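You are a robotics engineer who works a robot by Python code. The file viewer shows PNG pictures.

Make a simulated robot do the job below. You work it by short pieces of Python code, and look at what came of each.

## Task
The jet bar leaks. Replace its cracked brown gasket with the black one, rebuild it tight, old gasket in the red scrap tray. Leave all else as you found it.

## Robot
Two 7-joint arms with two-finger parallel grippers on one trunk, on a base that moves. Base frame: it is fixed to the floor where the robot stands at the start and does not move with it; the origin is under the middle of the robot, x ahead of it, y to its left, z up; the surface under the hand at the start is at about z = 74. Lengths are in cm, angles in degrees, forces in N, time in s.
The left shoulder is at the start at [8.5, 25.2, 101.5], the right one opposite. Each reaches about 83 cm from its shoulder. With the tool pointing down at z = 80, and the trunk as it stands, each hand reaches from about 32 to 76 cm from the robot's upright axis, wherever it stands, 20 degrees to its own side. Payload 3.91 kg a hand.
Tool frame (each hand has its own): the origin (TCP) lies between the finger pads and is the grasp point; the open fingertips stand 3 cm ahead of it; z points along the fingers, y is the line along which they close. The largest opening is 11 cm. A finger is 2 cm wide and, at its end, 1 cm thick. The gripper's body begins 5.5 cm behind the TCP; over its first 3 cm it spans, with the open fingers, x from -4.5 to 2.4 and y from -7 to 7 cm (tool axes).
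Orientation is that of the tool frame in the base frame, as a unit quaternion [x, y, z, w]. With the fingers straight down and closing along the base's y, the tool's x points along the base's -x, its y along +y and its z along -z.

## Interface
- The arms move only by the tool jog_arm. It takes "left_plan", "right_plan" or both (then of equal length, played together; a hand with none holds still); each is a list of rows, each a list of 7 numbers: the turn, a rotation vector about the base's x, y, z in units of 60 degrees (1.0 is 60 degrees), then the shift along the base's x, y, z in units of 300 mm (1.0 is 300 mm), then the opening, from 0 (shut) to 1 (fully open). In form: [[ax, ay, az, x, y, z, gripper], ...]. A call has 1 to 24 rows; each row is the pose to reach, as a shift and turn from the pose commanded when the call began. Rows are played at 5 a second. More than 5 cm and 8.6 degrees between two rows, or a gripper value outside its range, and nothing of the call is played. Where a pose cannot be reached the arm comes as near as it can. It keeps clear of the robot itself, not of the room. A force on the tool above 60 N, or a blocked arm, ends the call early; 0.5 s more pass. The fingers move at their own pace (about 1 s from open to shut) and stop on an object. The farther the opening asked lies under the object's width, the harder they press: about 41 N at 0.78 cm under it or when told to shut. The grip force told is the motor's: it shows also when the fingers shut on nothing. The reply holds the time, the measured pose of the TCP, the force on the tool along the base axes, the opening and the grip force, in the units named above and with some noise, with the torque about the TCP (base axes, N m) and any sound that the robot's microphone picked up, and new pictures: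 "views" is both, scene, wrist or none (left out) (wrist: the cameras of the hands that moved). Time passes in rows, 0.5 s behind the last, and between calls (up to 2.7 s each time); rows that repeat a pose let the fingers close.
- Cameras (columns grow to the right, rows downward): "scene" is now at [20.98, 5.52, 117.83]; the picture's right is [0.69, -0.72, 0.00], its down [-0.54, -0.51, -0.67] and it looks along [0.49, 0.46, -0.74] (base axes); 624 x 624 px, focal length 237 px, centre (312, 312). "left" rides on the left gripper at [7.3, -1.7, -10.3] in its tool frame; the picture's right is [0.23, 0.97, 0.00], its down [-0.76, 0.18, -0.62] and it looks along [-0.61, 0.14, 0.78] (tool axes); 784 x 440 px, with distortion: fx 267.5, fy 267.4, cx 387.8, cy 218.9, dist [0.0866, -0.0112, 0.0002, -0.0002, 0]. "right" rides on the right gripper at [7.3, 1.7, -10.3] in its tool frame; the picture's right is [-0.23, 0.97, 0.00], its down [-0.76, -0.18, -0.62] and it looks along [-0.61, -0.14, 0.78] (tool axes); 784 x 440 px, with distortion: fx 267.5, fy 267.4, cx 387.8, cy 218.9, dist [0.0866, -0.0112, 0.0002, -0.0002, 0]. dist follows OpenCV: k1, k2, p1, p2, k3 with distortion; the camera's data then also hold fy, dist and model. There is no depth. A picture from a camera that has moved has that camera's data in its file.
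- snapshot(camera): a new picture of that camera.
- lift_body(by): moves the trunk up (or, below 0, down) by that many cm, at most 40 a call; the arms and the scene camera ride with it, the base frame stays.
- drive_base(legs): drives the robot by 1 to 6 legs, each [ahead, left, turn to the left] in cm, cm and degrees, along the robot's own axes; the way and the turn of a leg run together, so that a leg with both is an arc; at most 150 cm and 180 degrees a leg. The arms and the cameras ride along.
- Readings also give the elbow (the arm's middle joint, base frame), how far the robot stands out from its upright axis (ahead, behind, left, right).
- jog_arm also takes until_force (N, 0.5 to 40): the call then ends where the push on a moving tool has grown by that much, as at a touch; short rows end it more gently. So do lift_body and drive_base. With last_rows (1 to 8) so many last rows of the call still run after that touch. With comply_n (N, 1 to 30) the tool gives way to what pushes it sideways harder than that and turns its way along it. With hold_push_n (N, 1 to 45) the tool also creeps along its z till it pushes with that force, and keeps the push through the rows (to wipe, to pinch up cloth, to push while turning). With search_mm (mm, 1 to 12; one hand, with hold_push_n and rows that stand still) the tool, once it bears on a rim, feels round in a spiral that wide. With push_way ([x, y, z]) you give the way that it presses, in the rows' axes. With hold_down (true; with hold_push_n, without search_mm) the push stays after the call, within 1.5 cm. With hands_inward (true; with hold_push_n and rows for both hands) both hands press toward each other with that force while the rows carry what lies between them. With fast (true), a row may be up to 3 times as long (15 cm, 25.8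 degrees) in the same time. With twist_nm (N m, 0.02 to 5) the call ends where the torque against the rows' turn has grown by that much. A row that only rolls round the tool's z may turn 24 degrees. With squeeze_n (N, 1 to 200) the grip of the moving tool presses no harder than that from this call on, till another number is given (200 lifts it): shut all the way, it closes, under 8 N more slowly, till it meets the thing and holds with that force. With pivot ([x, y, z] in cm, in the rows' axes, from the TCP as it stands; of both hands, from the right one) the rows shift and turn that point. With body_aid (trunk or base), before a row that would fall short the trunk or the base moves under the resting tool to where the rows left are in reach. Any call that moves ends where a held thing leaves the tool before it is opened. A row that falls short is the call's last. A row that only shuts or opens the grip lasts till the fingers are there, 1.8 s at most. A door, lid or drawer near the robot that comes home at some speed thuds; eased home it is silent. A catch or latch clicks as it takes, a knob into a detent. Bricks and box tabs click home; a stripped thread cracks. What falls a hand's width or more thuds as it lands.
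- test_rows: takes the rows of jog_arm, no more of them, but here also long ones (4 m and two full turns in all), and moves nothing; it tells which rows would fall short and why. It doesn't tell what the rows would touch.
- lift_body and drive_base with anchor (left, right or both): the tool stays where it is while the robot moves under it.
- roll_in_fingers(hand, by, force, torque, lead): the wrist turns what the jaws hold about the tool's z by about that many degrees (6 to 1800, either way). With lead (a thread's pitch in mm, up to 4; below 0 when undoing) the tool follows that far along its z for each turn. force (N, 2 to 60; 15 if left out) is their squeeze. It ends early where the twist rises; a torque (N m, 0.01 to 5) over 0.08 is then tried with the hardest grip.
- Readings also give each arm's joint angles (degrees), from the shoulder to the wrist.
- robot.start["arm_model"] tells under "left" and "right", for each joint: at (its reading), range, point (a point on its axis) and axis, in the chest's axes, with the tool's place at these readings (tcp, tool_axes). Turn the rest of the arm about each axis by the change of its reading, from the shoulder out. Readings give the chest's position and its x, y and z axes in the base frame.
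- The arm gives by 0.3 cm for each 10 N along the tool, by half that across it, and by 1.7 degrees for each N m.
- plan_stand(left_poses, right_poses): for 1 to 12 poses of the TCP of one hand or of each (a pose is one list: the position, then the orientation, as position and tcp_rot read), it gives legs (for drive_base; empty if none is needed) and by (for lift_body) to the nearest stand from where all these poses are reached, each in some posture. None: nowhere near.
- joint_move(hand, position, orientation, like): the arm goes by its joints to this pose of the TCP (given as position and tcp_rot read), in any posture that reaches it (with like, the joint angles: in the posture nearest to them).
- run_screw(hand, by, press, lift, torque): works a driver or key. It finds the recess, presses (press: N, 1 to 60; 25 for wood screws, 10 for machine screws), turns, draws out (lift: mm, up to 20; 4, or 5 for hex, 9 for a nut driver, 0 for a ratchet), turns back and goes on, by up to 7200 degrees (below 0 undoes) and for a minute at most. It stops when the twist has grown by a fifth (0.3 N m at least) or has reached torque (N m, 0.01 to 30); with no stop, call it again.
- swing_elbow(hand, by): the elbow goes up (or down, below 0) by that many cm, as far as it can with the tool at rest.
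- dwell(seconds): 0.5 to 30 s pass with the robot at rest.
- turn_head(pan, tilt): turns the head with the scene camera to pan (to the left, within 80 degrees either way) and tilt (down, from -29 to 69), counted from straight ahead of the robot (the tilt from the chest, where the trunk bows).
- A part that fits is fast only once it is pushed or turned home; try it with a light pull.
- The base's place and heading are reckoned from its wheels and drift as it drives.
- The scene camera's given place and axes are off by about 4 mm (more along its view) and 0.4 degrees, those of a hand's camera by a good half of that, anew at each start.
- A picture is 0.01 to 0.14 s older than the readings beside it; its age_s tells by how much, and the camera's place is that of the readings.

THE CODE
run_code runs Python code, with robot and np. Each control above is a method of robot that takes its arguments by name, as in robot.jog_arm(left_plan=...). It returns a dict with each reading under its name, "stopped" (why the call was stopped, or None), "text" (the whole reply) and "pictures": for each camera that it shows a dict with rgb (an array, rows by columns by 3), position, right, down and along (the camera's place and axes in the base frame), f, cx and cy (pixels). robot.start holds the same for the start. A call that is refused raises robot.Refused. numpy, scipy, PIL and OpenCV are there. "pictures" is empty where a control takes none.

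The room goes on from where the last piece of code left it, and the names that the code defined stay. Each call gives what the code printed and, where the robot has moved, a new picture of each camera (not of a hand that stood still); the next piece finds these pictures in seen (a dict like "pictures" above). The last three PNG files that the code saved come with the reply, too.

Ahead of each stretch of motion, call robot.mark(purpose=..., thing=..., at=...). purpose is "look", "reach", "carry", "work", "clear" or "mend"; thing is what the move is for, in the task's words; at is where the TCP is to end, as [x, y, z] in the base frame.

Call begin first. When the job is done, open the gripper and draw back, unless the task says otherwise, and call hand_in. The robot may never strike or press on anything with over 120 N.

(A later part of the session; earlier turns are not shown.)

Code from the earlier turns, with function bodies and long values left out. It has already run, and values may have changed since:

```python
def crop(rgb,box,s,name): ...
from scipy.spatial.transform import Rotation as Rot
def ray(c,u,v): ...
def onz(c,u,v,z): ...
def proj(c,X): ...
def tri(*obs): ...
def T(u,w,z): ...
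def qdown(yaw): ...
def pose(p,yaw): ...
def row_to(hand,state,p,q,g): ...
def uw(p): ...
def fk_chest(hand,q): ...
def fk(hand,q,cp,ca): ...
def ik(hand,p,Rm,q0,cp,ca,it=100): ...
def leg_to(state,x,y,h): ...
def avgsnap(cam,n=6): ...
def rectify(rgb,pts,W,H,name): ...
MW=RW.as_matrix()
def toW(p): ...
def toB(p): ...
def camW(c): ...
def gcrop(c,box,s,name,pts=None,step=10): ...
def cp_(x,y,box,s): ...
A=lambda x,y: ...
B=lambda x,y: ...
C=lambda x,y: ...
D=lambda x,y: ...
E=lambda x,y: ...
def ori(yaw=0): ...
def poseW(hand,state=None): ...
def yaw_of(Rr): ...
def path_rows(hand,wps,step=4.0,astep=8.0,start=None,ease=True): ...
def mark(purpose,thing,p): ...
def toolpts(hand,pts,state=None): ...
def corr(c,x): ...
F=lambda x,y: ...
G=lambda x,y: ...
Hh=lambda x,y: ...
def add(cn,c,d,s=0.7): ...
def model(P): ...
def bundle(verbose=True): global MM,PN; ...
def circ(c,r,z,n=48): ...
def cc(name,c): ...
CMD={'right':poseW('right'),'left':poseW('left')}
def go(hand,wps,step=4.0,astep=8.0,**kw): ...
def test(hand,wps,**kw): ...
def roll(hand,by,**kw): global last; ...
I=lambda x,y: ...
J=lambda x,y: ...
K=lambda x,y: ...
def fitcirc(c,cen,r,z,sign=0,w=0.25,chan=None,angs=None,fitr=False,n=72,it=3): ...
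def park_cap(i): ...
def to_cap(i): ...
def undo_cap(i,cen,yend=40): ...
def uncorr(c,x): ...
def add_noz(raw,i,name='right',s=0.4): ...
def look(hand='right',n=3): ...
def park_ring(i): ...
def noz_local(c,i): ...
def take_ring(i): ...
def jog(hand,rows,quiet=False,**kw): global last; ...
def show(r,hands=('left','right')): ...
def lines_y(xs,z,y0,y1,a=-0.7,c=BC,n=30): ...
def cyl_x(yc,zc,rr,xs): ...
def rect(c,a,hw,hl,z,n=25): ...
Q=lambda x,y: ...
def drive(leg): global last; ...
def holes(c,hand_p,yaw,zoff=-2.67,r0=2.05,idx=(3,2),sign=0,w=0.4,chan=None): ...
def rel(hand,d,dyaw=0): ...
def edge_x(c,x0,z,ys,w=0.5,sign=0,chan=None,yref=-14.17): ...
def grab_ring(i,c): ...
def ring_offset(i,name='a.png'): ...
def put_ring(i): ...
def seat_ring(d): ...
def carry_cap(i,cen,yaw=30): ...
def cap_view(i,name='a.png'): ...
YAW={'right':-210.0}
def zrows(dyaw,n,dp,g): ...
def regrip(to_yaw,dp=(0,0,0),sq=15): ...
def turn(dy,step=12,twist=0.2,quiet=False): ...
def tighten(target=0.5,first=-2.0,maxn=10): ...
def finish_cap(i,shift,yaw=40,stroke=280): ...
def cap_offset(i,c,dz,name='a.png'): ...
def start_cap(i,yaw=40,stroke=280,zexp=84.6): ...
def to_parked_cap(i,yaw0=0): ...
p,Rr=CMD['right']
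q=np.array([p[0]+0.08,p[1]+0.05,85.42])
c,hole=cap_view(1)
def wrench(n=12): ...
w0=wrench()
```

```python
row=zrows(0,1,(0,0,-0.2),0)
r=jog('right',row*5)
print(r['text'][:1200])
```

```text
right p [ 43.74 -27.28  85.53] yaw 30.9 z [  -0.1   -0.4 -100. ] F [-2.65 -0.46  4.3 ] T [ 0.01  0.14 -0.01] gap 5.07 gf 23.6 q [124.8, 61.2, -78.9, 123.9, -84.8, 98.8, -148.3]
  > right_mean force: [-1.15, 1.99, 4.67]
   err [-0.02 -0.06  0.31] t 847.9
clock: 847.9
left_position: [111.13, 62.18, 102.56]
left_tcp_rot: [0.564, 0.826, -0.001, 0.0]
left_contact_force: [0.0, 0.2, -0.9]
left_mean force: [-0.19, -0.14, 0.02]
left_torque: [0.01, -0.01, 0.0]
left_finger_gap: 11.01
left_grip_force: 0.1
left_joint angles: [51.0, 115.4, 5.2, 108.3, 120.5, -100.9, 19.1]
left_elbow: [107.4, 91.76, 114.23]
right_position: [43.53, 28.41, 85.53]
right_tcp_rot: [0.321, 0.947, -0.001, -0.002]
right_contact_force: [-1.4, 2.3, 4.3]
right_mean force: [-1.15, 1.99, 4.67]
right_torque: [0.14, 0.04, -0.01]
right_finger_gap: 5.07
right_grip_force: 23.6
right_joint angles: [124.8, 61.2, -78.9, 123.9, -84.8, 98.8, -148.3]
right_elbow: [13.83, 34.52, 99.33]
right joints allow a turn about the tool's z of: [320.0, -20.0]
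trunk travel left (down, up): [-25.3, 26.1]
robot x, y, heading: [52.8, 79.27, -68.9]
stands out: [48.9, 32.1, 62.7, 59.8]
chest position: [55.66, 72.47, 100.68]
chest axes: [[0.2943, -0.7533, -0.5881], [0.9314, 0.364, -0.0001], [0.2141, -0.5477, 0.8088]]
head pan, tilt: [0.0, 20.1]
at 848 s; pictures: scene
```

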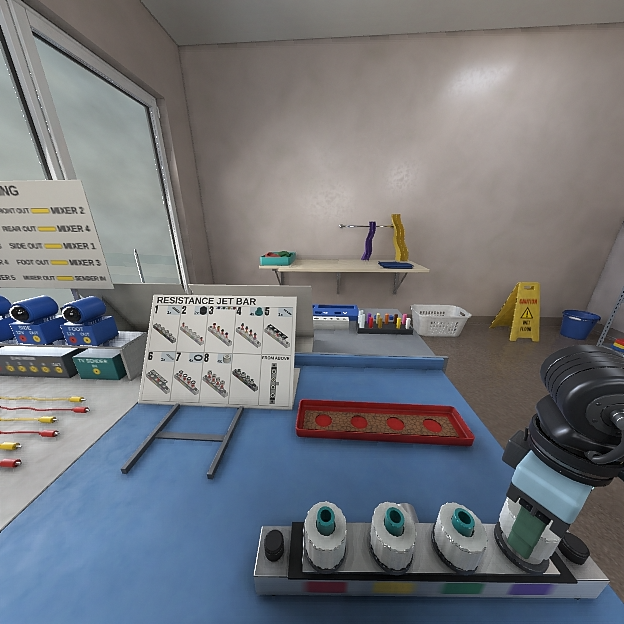

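```python
p,Rr=CMD['right']
mark("carry","cap nut of the jet bar",(p[0],p[1],84.65))
r=jog('right',[[0,0,0,0,0,0,0]]*3,hold_push_n=5,search_mm=3,squeeze_n=35)
print([l for l in r['text'].split('\n') if not l.startswith(('left_','right_'))])
c,hole=cap_view(1)
print(noz_local(c,1))
```

```text
STOPPED stopped in row 3 (right hand): it sank and bears again, or is held from two sides; the commanded pose is now the measured one
right p [ 43.52 -27.23  84.6 ] yaw 30.8 z [   2.     0.2 -100. ] F [ 1.3   0.56 -0.1 ] T [-0.07  0.02 -0.01] gap 5.05 gf 31.9 q [123.4, 62.3, -78.6, 125.7, -86.7, 97.3, -147.6]
  > right_mean force: [-0.86, 1.65, 3.84]
  > the right tool went since the first touch: [-0.16, 0.24, -0.81]
   err [0. 0. 0.] t 852.7
['clock: 852.7', "right joints allow a turn about the tool's z of: [320.0, -20.0]", 'the right tool went since the first touch: [-0.16, 0.24, -0.81]', 'trunk travel left (down, up): [-25.3, 26.1]', 'robot x, y, heading: [52.8, 79.26, -68.9]', 'stands out: [48.4, 32.1, 62.7, 60.2]', 'chest position: [55.67, 72.43, 100.68]', 'chest axes: [[0.2943, -0.753, -0.5885], [0.9314, 0.364, 0.0], [0.2142, -0.5481, 0.8085]]', 'head pan, tilt: [0.0, 20.1]', 'stopped in row 3 (right hand): it sank and bears again, or is held from two sides; the commanded pose is now the measured one']
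cap hole (array([ 43.41, -27.19]), 1.17, 0.015, 41) ring near edge (array([ 43.67, -27.06]), 2.73, 0.016, 16) hand [ 43.52 -27.23  84.6 ]
(array([ 43.74, -27.14]), 0.68, 0.008, 72)
at 853 s; pictures: scene, right, a.png
```

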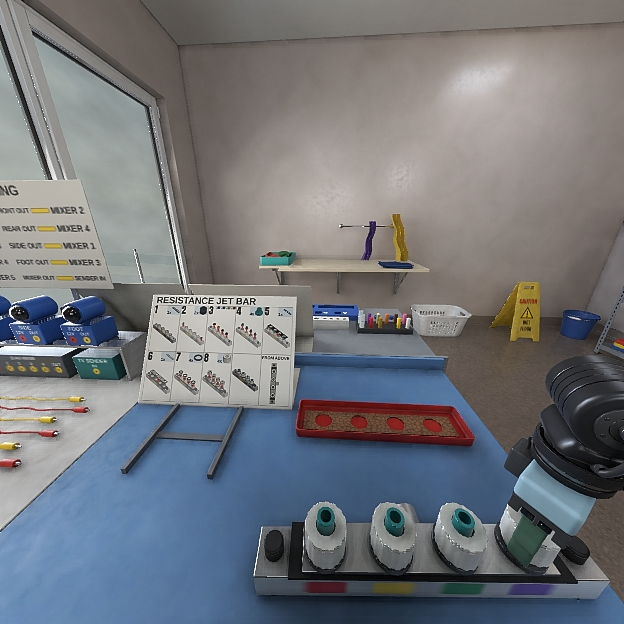

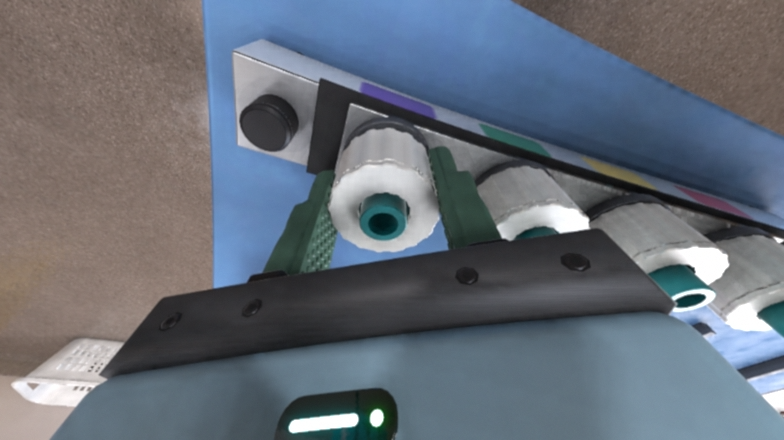

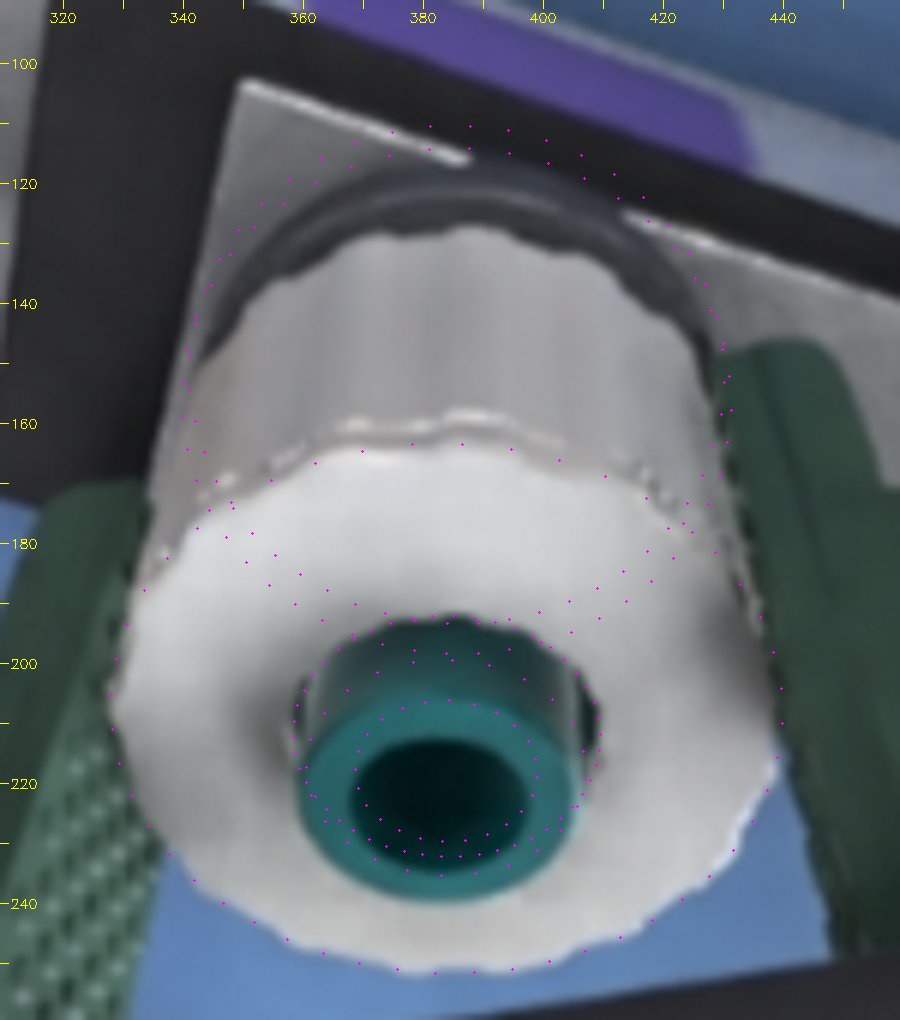

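```python
mark("work","cap nut of the jet bar",(43.68,-27.2,84.6))
r=go('right',[((43.68,-27.20,84.60),ori(30.8),0)],squeeze_n=20)
c,hole=cap_view(1)
print(noz_local(c,1))
```

```text
right p [ 43.53 -27.23  84.61] yaw 30.8 z [   0.6   -0.2 -100. ] F [-3.98  0.82  1.1 ] T [-0.07 -0.13  0.01] gap 5.06 gf 21.4 q [123.4, 61.9, -78.7, 125.0, -86.2, 97.9, -147.9]
   err [-0.15 -0.03  0.01] t 853.2
cap hole (array([ 43.61, -27.14]), 1.17, 0.015, 41) ring near edge (array([ 43.82, -27.03]), 2.73, 0.014, 19) hand [ 43.53 -27.23  84.61]
(array([ 43.96, -27.08]), 0.68, 0.0, 72)
at 853 s; pictures: scene, a.png
```

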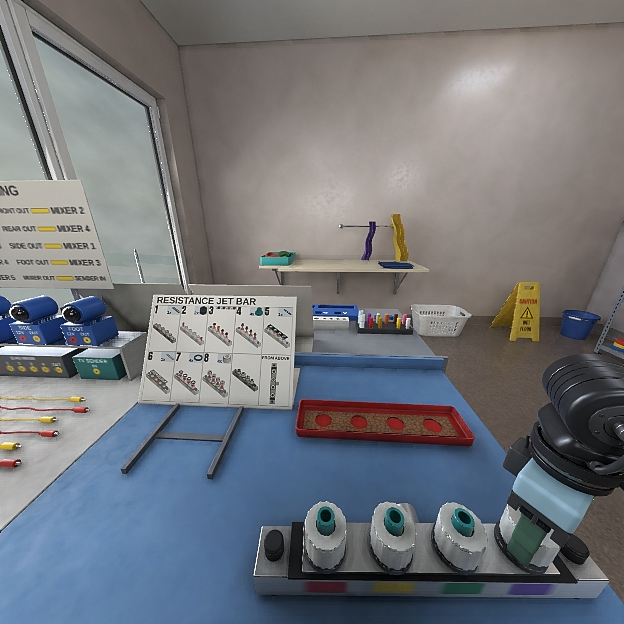

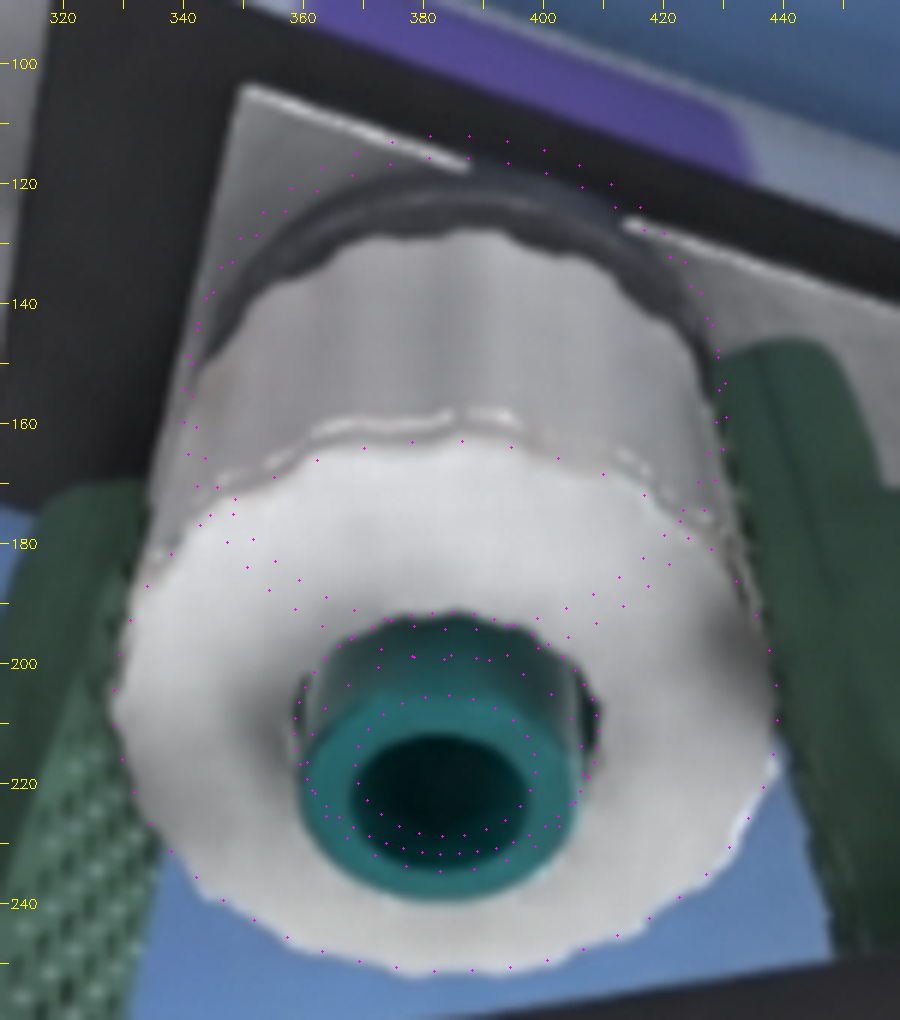

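```python
G=dict(globals())
for k,v in G.items():
    if isinstance(v,dict) and 'rgb' in v and v['rgb'].shape[1]==784:
        print(k,np.round(v['position'],1))
pm,Rm=poseW('right');yw=yaw_of(Rm)
for z,r0,nm in ((pm[2]+0.45-4.05,2.5,'bottom'),):
    print(nm,fitcirc(c,hole,r0,z,-1,w=0.3,angs=yw+np.r_[130:231:2]))
print('top far',fitcirc(c,hole,2.5,pm[2]+0.45,-1,w=0.3,angs=yw+np.r_[-60:61:2]))
import os; print([f for f in os.listdir('.')][:50])
```

```text
L [ 29.9  46.  112.9]
R [ 44.9   2.6 113. ]
R2 [ 31.7  49.  113.1]
L2 [ 40.4  94.1 113. ]
R3 [ 71.8  38.4 112.9]
L3 [106.6  68.2 113.1]
R3m [ 71.8  38.4 112.9]
r3 [ 44.9   2.6 112.9]
l3 [ 30.   46.  113.1]
r2 [ 20.2 -30.7 113.1]
l1 [ 22.3 -33.5 112.9]
r1 [ 68.2 -35.5 113. ]
r4 [ 40.    4.6 102.2]
r5 [40.1  5.4 94. ]
r6 [39.  -6.8 94.8]
c [ 36.4 -29.2  94.9]
r7 [44.4 -2.3 93.8]
r8 [ 49.7 -30.4  95.1]
r9 [ 50.7 -29.5  94.9]
r10 [ 49.  -32.1  94.9]
raw8 [ 50.  -30.2  95.2]
raw9 [ 50.9 -29.2  95.1]
raw10 [ 49.3 -32.   95. ]
rawc1 [ 44.3 -19.9  94. ]
raw [ 50.9 -29.2  95.1]
raw12 [ 36.3 -25.3  93.5]
r12 [ 36.5 -25.1  93.4]
raw13 [ 36.3 -25.3  92.6]
r13 [ 36.5 -25.1  92.5]
raw14 [ 36.4 -25.3  92.8]
r14 [ 36.6 -25.1  92.7]
raw15 [ 36.3 -25.3  96.9]
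r15 [ 36.4 -25.1  96.8]
raw17 [45.9 -6.7 93.7]
r17 [46.1 -6.9 93.6]
raw18 [45.6 -6.9 92.6]
r18 [45.8 -7.  92.5]
raw19 [45.7 -6.7 92.1]
r19 [45.9 -6.8 92. ]
raw21 [ 45.7  -6.9 100. ]
r21 [45.9 -7.1 99.9]
raw22 [45.7 -6.9 91.6]
r22 [45.9 -7.1 91.5]
raw23 [45.8 -6.9 91.8]
r23 [46.  -7.1 91.7]
raw25 [ 45.7  -6.8 100. ]
r25 [ 45.9  -7.  100. ]
r3c [ 45.1   2.8 112.8]
raw26 [71.6 -8.  91.7]
r26 [71.7 -8.2 91.6]
raw27 [ 85.3 -13.3  88.3]
r27 [ 85.5 -13.5  88.2]
raw28 [ 85.3 -13.4  87.2]
r28 [ 85.5 -13.6  87.1]
raw29 [ 59.2  -6.9 100.9]
r29 [ 59.4  -7.1 100.8]
raw30 [ 45.9  -6.6 100.9]
r30 [ 46.1  -6.8 100.8]
raw31 [45.7 -6.7 97.1]
r31 [45.9 -6.9 97. ]
raw32 [45.6 -6.6 94.5]
r32 [45.8 -6.8 94.4]
raw33 [55.   1.8 92.6]
r33 [55.2  1.6 92.5]
raw34 [55.   1.6 91. ]
r34 [55.2  1.4 90.9]
raw35 [ 45.5  -6.8 100.2]
r35 [ 45.7  -6.9 100.1]
raw36 [45.6 -6.9 96.9]
r36 [45.8 -7.1 96.8]
raw37 [45.7 -7.  92.2]
r37 [45.9 -7.2 92.1]
raw38 [52.2  0.5 88.6]
r38 [52.4  0.7 88.5]
bottom (array([ 43.67, -27.15]), 2.5, 0.03, 48)
top far (array([ 43.67, -27.09]), 2.5, 0.03, 61)
['now.json', '.link', '.new', 'a.png', '.mark', 'c.png', '.shown', 'ring1.png', 'ring2.png', 'ring4.png', 'printed.txt', 'ring3.png', 'pics', 'b.png']
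at 853 s; pictures: none, as the robot has not moved
```

```python
fs=sorted(os.listdir('pics'));print(len(fs),fs[-30:])
print('radius fits: nozzle in',fitcirc(c,(43.96,-27.08),0.68,85.41,1,w=0.15,fitr=True))
for nm in ('rawc1','r8','r9','r10','r7'):
    print(nm,G[nm]['position'],G[nm]['along'])
```

```text
1242 ['626_scene.json', '626_scene.png', '628_right.json', '628_right.png', '629_right.json', '629_right.png', '630_right.json', '630_right.png', '631_right.json', '631_right.png', '632_left.json', '632_left.png', '632_right.json', '632_right.png', '632_scene.json', '632_scene.png', '634_right.json', '634_right.png', '635_right.json', '635_right.png', '636_right.json', '636_right.png', '637_right.json', '637_right.png', '638_left.json', '638_left.png', '638_right.json', '638_right.png', '638_scene.json', '638_scene.png']
radius fits: nozzle in (array([ 43.96, -27.08]), 0.682, 0.001, 72)
rawc1 [ 44.27 -19.87  93.96] [-0.04 -0.62 -0.79]
r8 [ 49.72 -30.38  95.05] [-0.55  0.26 -0.79]
r9 [ 50.68 -29.46  94.9 ] [-0.59  0.19 -0.78]
r10 [ 49.01 -32.15  94.85] [-0.47  0.41 -0.78]
r7 [44.43 -2.26 93.78] [-0.04 -0.62 -0.78]
at 853 s; pictures: none, as the robot has not moved
```

```python
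import json
print(open('pics/637_right.json').read()[:600])
L_=[]
for f in fs:
    if f.endswith('right.json'):
        j=json.load(open('pics/'+f));n=int(f.split('_')[0])
        if n>430:
            pos=np.array(j['position']);pw=(pos-np.array([52.79,79.12,0]))@MW
            L_.append((n,np.round(pw,1)))
L_.sort(key=lambda t:t[0])
prev=None
for n,pw in L_:
    if prev is None or np.abs(pw-prev).max()>0.25: print(n,pw)
    prev=pw
```

```text
{"position": [38.73, 34.5, 94.99], "right": [0.7726, 0.635, -0.0021], "down": [0.4953, -0.6005, 0.6277], "along": [0.3973, -0.486, -0.7784], "f": 267.5, "cx": 387.8, "cy": 218.9, "fy": 267.4, "dist": [0.0866, -0.0112, 0.0002, -0.0002, 0], "model": "radial", "age_s": 0.023}
431 [ 36.7 -16.7  92.7]
433 [ 52.  -25.5  88.2]
439 [ 36.4 -25.4  96.9]
444 [ 36.6 -25.4  92.6]
446 [ 45.8 -16.8  90.2]
457 [ 36.8 -20.5  96.6]
463 [ 36.7 -20.5  94.8]
470 [ 49.2 -23.6  94.6]
481 [ 49.3 -23.6  94. ]
484 [ 46.2 -11.5  93.8]
493 [45.9 -8.4 90.3]
499 [ 37.3 -13.3  96.5]
506 [ 37.2 -13.4  95.4]
514 [ 46.2 -17.1  94.8]
526 [ 49.7 -14.8  94. ]
533 [45.7  0.5 90.4]
539 [37.3 -4.9 96.7]
548 [46.3 -8.4 94.8]
560 [49.4 -6.3 94.2]
568 [ 45.7 -25.3  90.2]
574 [ 36.6 -29.4  96.6]
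592 [ 36.6 -29.5  95.7]
628 [ 36.  -29.5  94.8]
634 [ 36.3 -29.5  95. ]
at 853 s; pictures: none, as the robot has not moved
```

```python
from PIL import Image, ImageDraw
ns=[n for n,_ in L_]
def near(n): return min(ns,key=lambda m:abs(m-n))
sel=[457,463,470,481,499,506,514,526,539,548,560,636]
W_=Image.new('RGB',(4*390,3*480))
for k,n in enumerate(sel):
    im=Image.open('pics/%d_right.png'%near(n)).crop((320,100,450,260)).resize((390,480),Image.LANCZOS)
    d=ImageDraw.Draw(im);d.text((3,3),str(n),fill=(255,255,0))
    for y in (128,192,212,234): d.line((0,(y-100)*3,20,(y-100)*3),fill=(255,0,255))
    W_.paste(im,((k%4)*390,(k//4)*480))
W_.save('a.png')
```

```text
at 853 s; pictures: a.png
```

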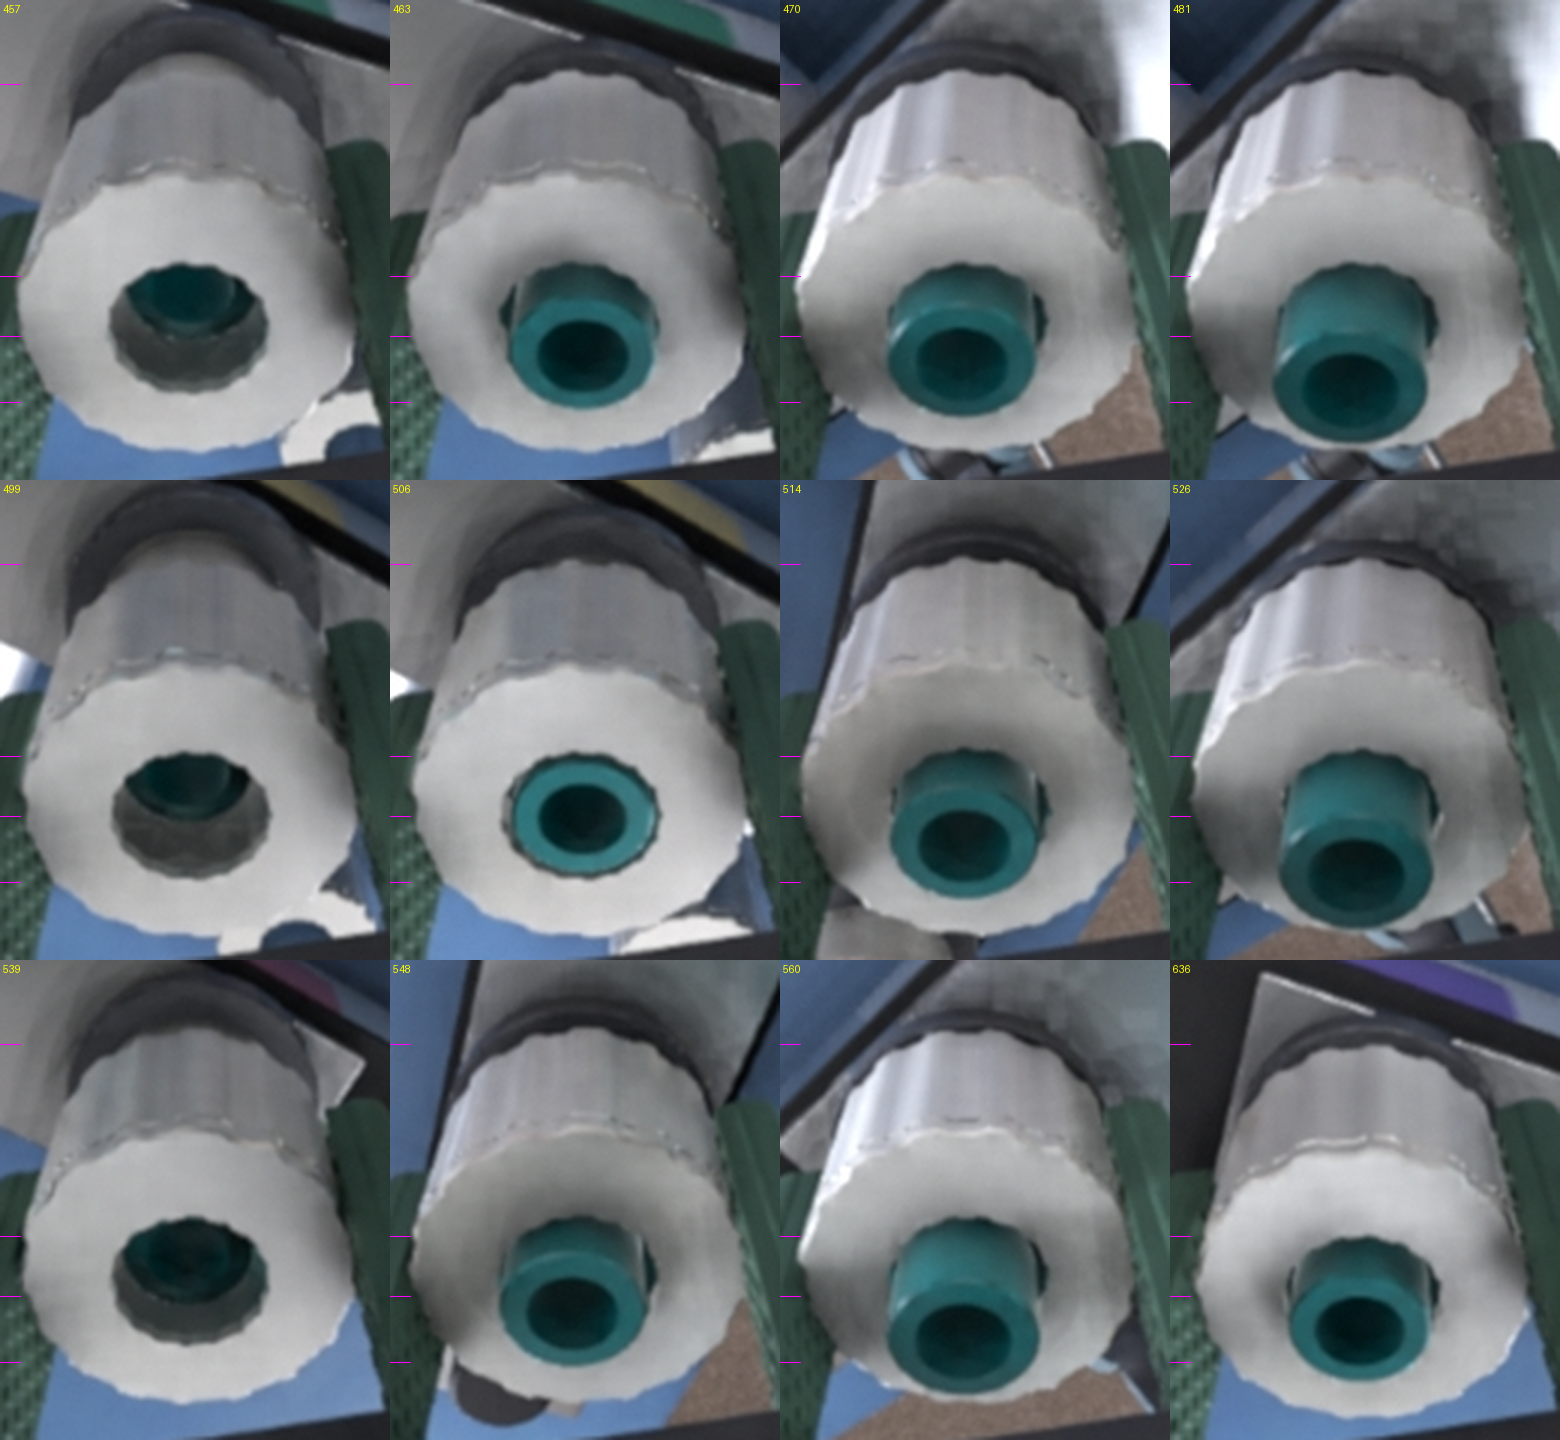

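```python
p,Rr=CMD['right'];y0=yaw_of(Rr);print(p,y0)
z0=poseW('right')[0][2]
d0=np.array([-0.15,-0.02,-0.12]);e=np.array([0.14,0.06,0]);stroke=280
AX=p+d0+e
rows=[]
for i in range(1,25):
    th=-stroke*i/24
    d=d0+e-Rot.from_euler('z',th,degrees=True).apply(e)+np.array([0,0,th/1200])
    rows.append([0,0,th/60]+[float(x) for x in MW@d/30]+[0])
mark("work","cap nut of the jet bar",(AX[0],AX[1],83.7))
r=jog('right',rows,twist_nm=0.25,squeeze_n=20)
if not r['stopped']: YAW['right']=y0-stroke
print('sunk',z0-poseW('right')[0][2],'axis',AX,'CMD',CMD['right'][0])
c,hole=cap_view(1)
```

```text
[ 43.68 -27.2   84.6 ] 30.799999999999997
Traceback (most recent call last):
  File "code116", line 11, in <module>
    r=jog('right',rows,twist_nm=0.25,squeeze_n=20)
  File "code46", line 4, in jog
    r=robot.jog_arm(**{hand+'_plan':rows},**kw);last=r;grip[hand]=rows[-1][6]
Refused: row 1 steps farther than a row can; nothing moved
at 853 s; pictures: scene
```

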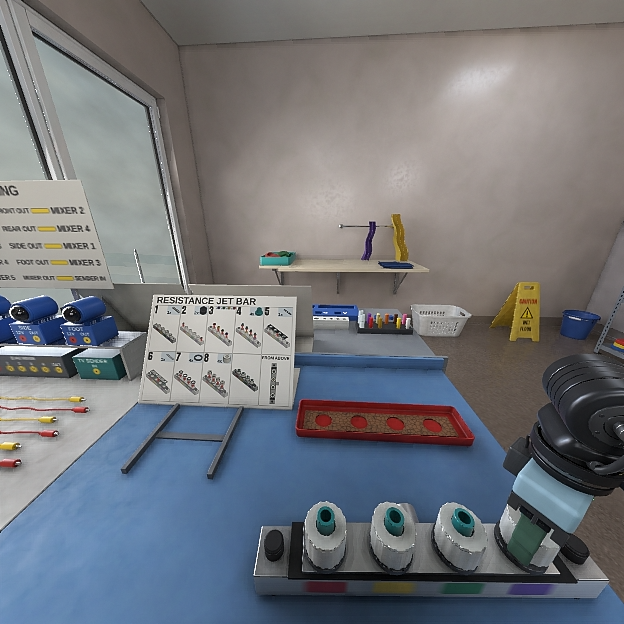

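```python
rows=[]
for i in range(1,25):
    th=-stroke*i/24
    d=d0*min(1,i/4)+e-Rot.from_euler('z',th,degrees=True).apply(e)+np.array([0,0,th/1200])
    rows.append([0,0,th/60]+[float(x) for x in MW@d/30]+[0])
r=jog('right',rows,twist_nm=0.25,squeeze_n=20)
if not r['stopped']: YAW['right']=y0-stroke
print('sunk',z0-poseW('right')[0][2],'axis',AX,'CMD',CMD['right'][0])
c,hole=cap_view(1)
```

```text
right p [ 43.76 -27.35  84.53] yaw 110.7 z [  -0.    -0.2 -100. ] F [ 1.2  -1.87  2.1 ] T [-0.   -0.22  0.01] gap 5.06 gf 21.3 q [124.9, 61.9, -81.5, 124.3, -86.2, 96.4, 131.6]
   err [ 0.06 -0.04  0.28] t 858.4
sunk 0.0799999999999983 axis [ 43.67 -27.16  84.48] CMD [ 43.7  -27.31  84.25]
cap hole (array([ 43.85, -27.34]), 1.17, 0.008, 41) ring near edge (array([ 43.69, -27.29]), 2.73, 0.031, 21) hand [ 43.76 -27.35  84.53]
at 858 s; pictures: scene, right, a.png
```

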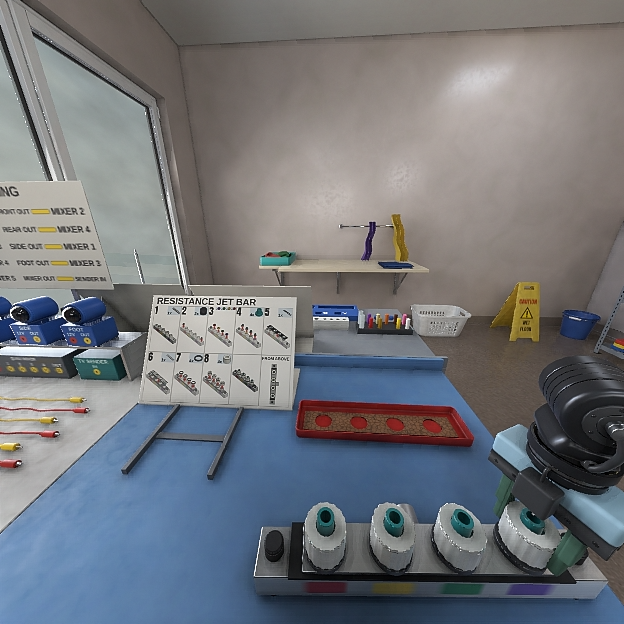

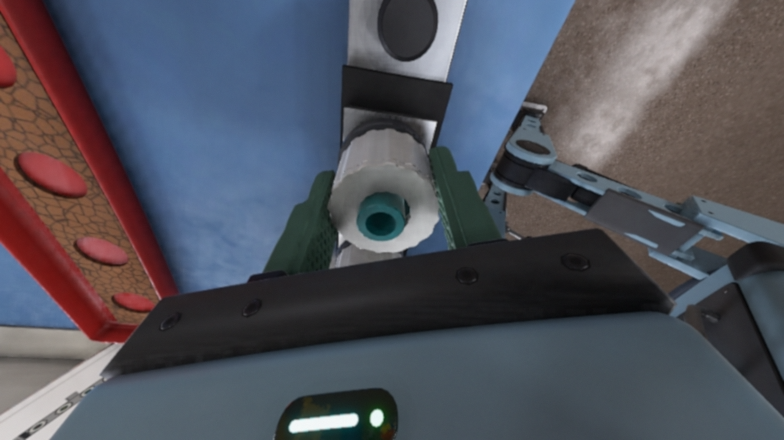

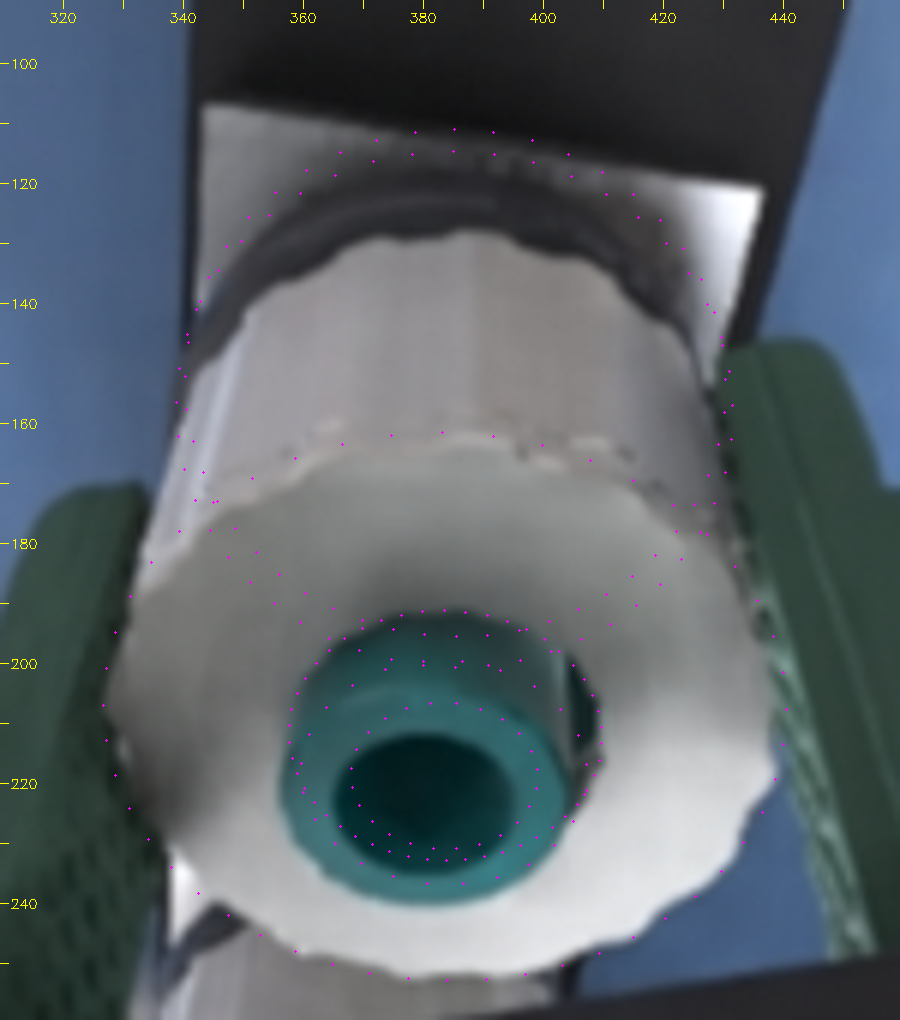

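```python
mark("work","cap nut of the jet bar",(43.72,-27.15,83.7))
ok=finish_cap(1,(0.02,0.16),yaw=30)
print(ok,poseW('right')[0])
c,hole=cap_view(1)
```

```text
right p [ 43.72 -27.19  84.08] yaw 109.8 z [  -0.    -0.2 -100. ] F [0.22 0.56 0.5 ] T [ 0.01 -0.   -0.02] gap 5.05 gf 12.7 q [124.8, 61.7, -82.1, 124.4, -86.4, 96.1, 132.9]
   err [-0.01 -0.05 -0.01] t 869.1
done 560
right p [ 43.77 -27.34  83.99] yaw 109.9 z [   0.2   -0.2 -100. ] F [ 0.71 -0.39 -0.7 ] T [ 0.01 -0.01 -0.04] gap 5.18 gf 11.4 q [126.3, 61.8, -83.1, 124.5, -86.0, 95.8, 132.9]
   err [ 0.04 -0.19  0.13] t 879.5
done 840
STOPPED stopped in row 23 (right hand): the torque grew by the amount asked; the commanded pose is now the measured one
right p [ 43.7  -27.21  83.66] yaw 140.4 z [  -0.2   -0.  -100. ] F [2.12 0.45 0.2 ] T [ 0.    0.01 -0.19] gap 5.11 gf 13.1 q [125.6, 61.8, -82.5, 124.5, -86.1, 95.9, 102.1]
   err [0. 0. 0.] t 889.7
done 1089.579003681351
cmd -2.0 yaw 140.4 Tz 0.68 F [0.4, -3.9, -0.2] 39.3 5.03
True [ 43.69 -27.21  83.66]
cap hole (array([ 43.81, -27.31]), 1.17, 0.014, 37) ring near edge (array([ 43.5 , -26.79]), 2.73, 0.019, 21) hand [ 43.69 -27.21  83.66]
at 890 s; pictures: scene, right, a.png
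```

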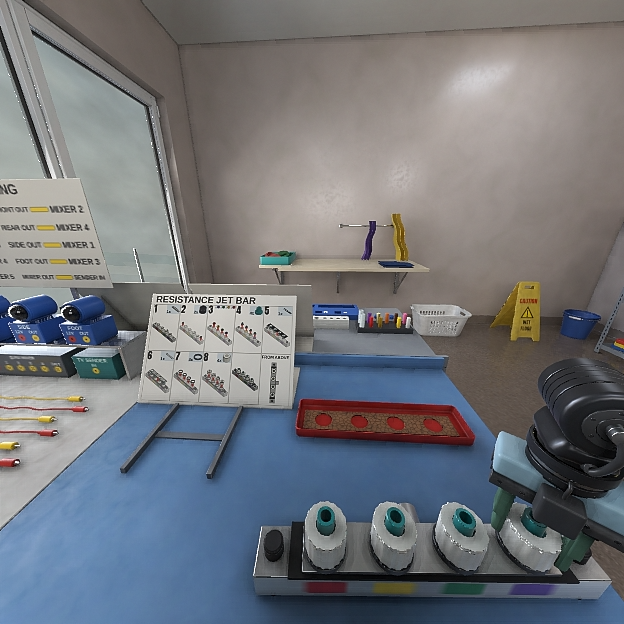

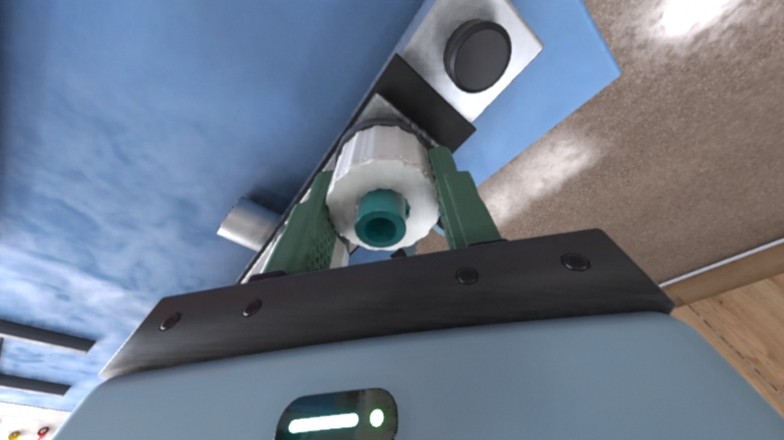

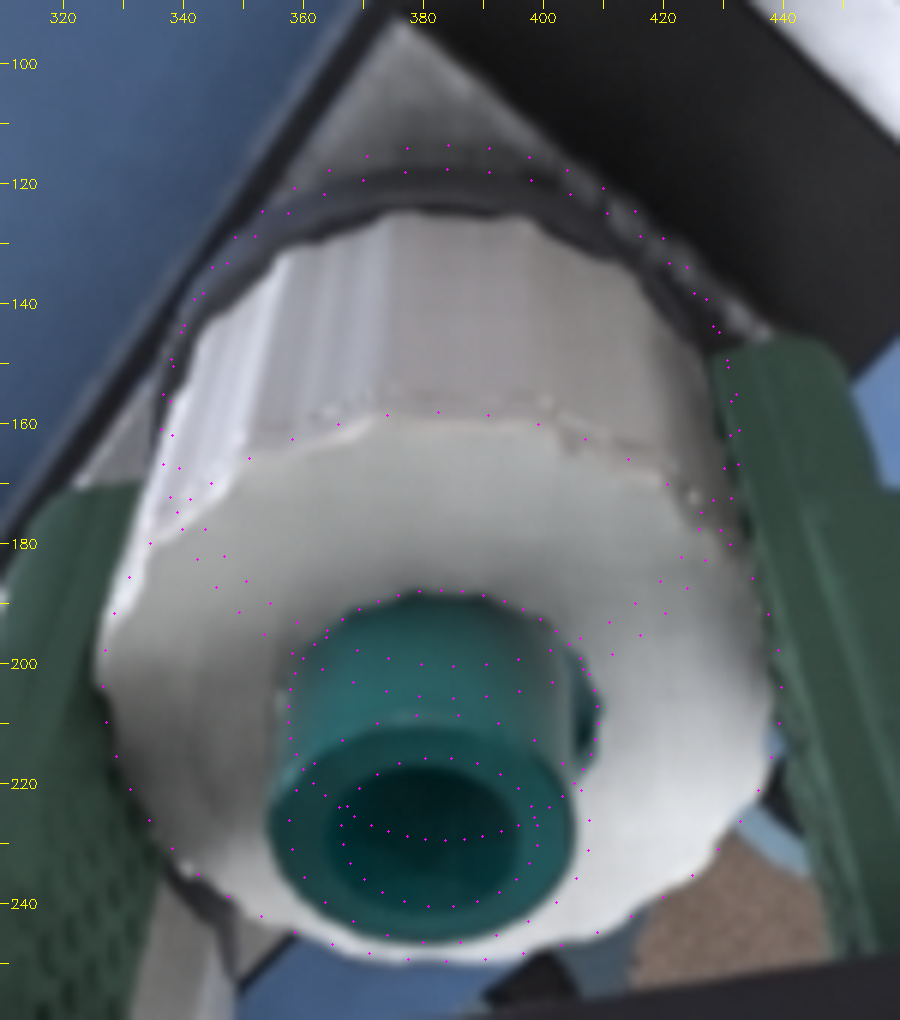

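```python
p,Rr=CMD['right']
mark("clear","cap nut of the jet bar",(38,-36,102))
r=go('right',[((p[0],p[1],p[2]),None,6.6),((p[0],p[1],91.0),None,6.6,2.5),((42.5,-29.5,97),None,10),((38,-36,102),None,11)],step=3.5)
cs=cc('scene',camW(avgsnap('scene',4)))
gcrop(cs,(240,485,624,615),4,'a.png',None)
gcrop(cs,(280,385,490,460),6,'b.png',None)
```

```text
right p [ 37.76 -35.64 102.01] yaw 139.0 z [   0.2    0.9 -100. ] F [ 0.26 -0.43 -0.8 ] T [-0.06  0.04  0.01] gap 10.95 gf 0.1 q [159.0, 72.7, -85.9, 118.9, -62.1, 115.0, 93.7]
   err [-0.24  0.36  0.01] t 893.3
at 893 s; pictures: scene, right, a.png, b.png
```

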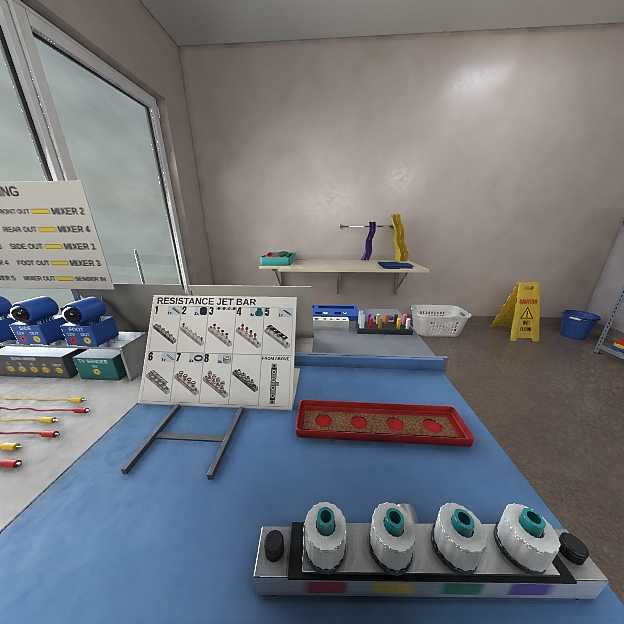

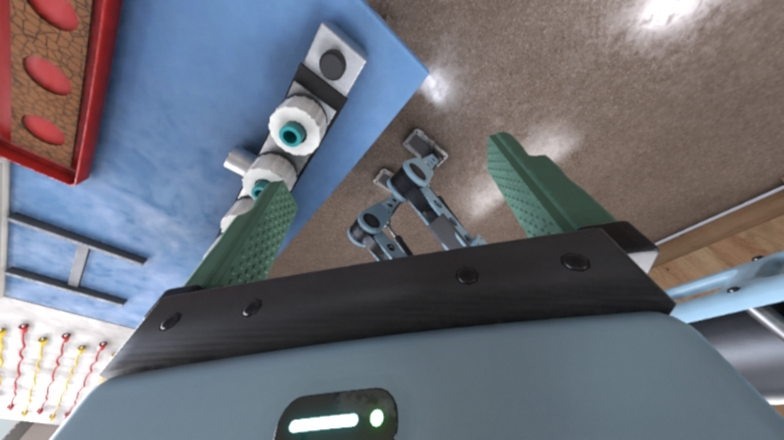

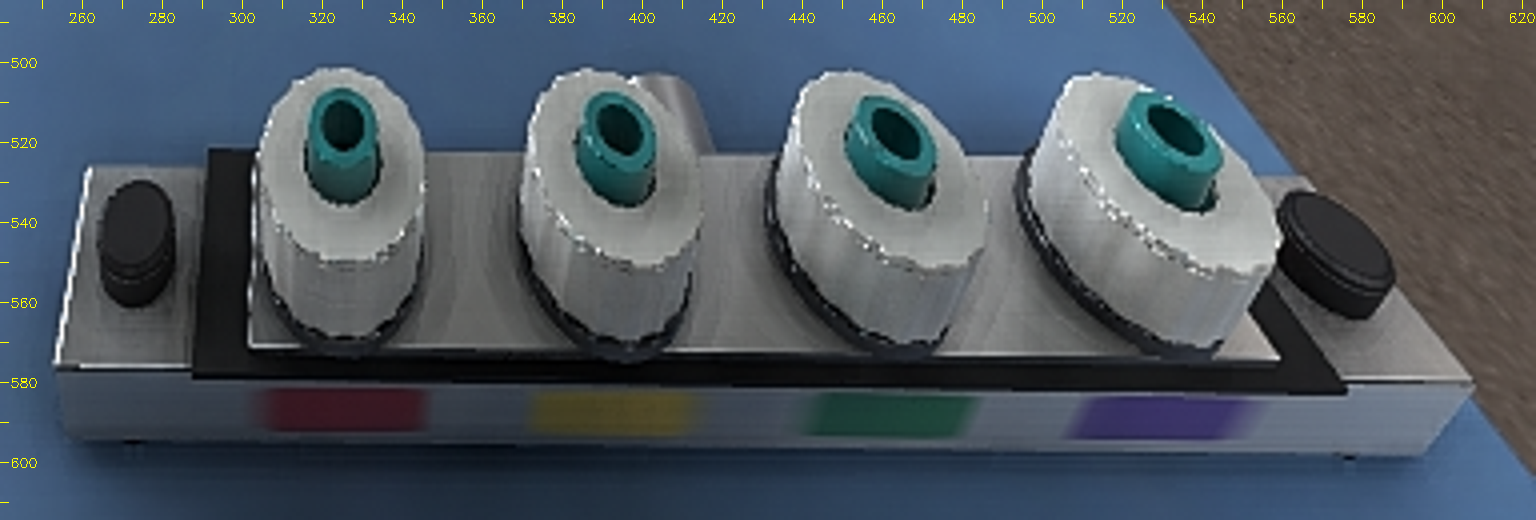

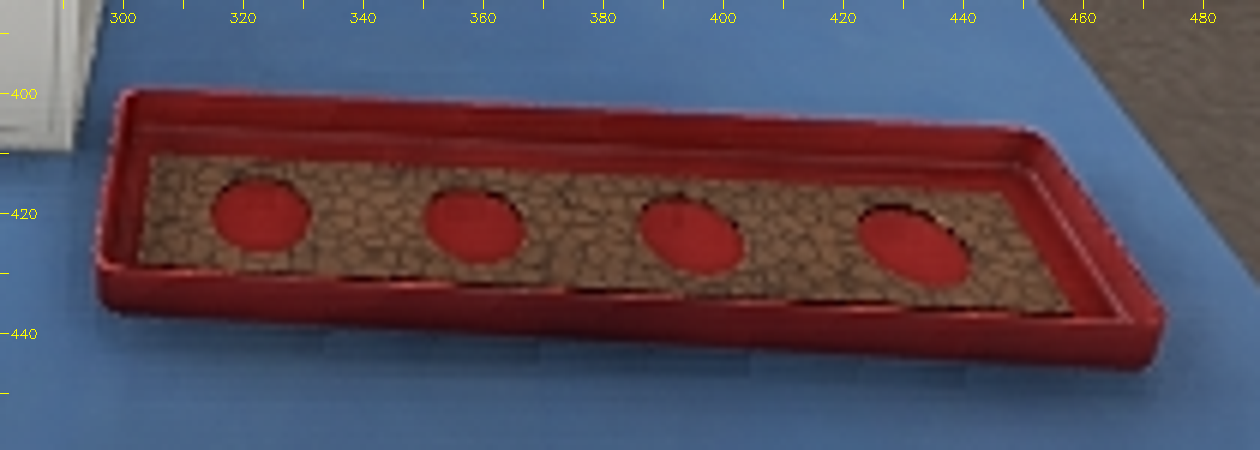

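Request:
hand_in()

```text
Handed in.
```

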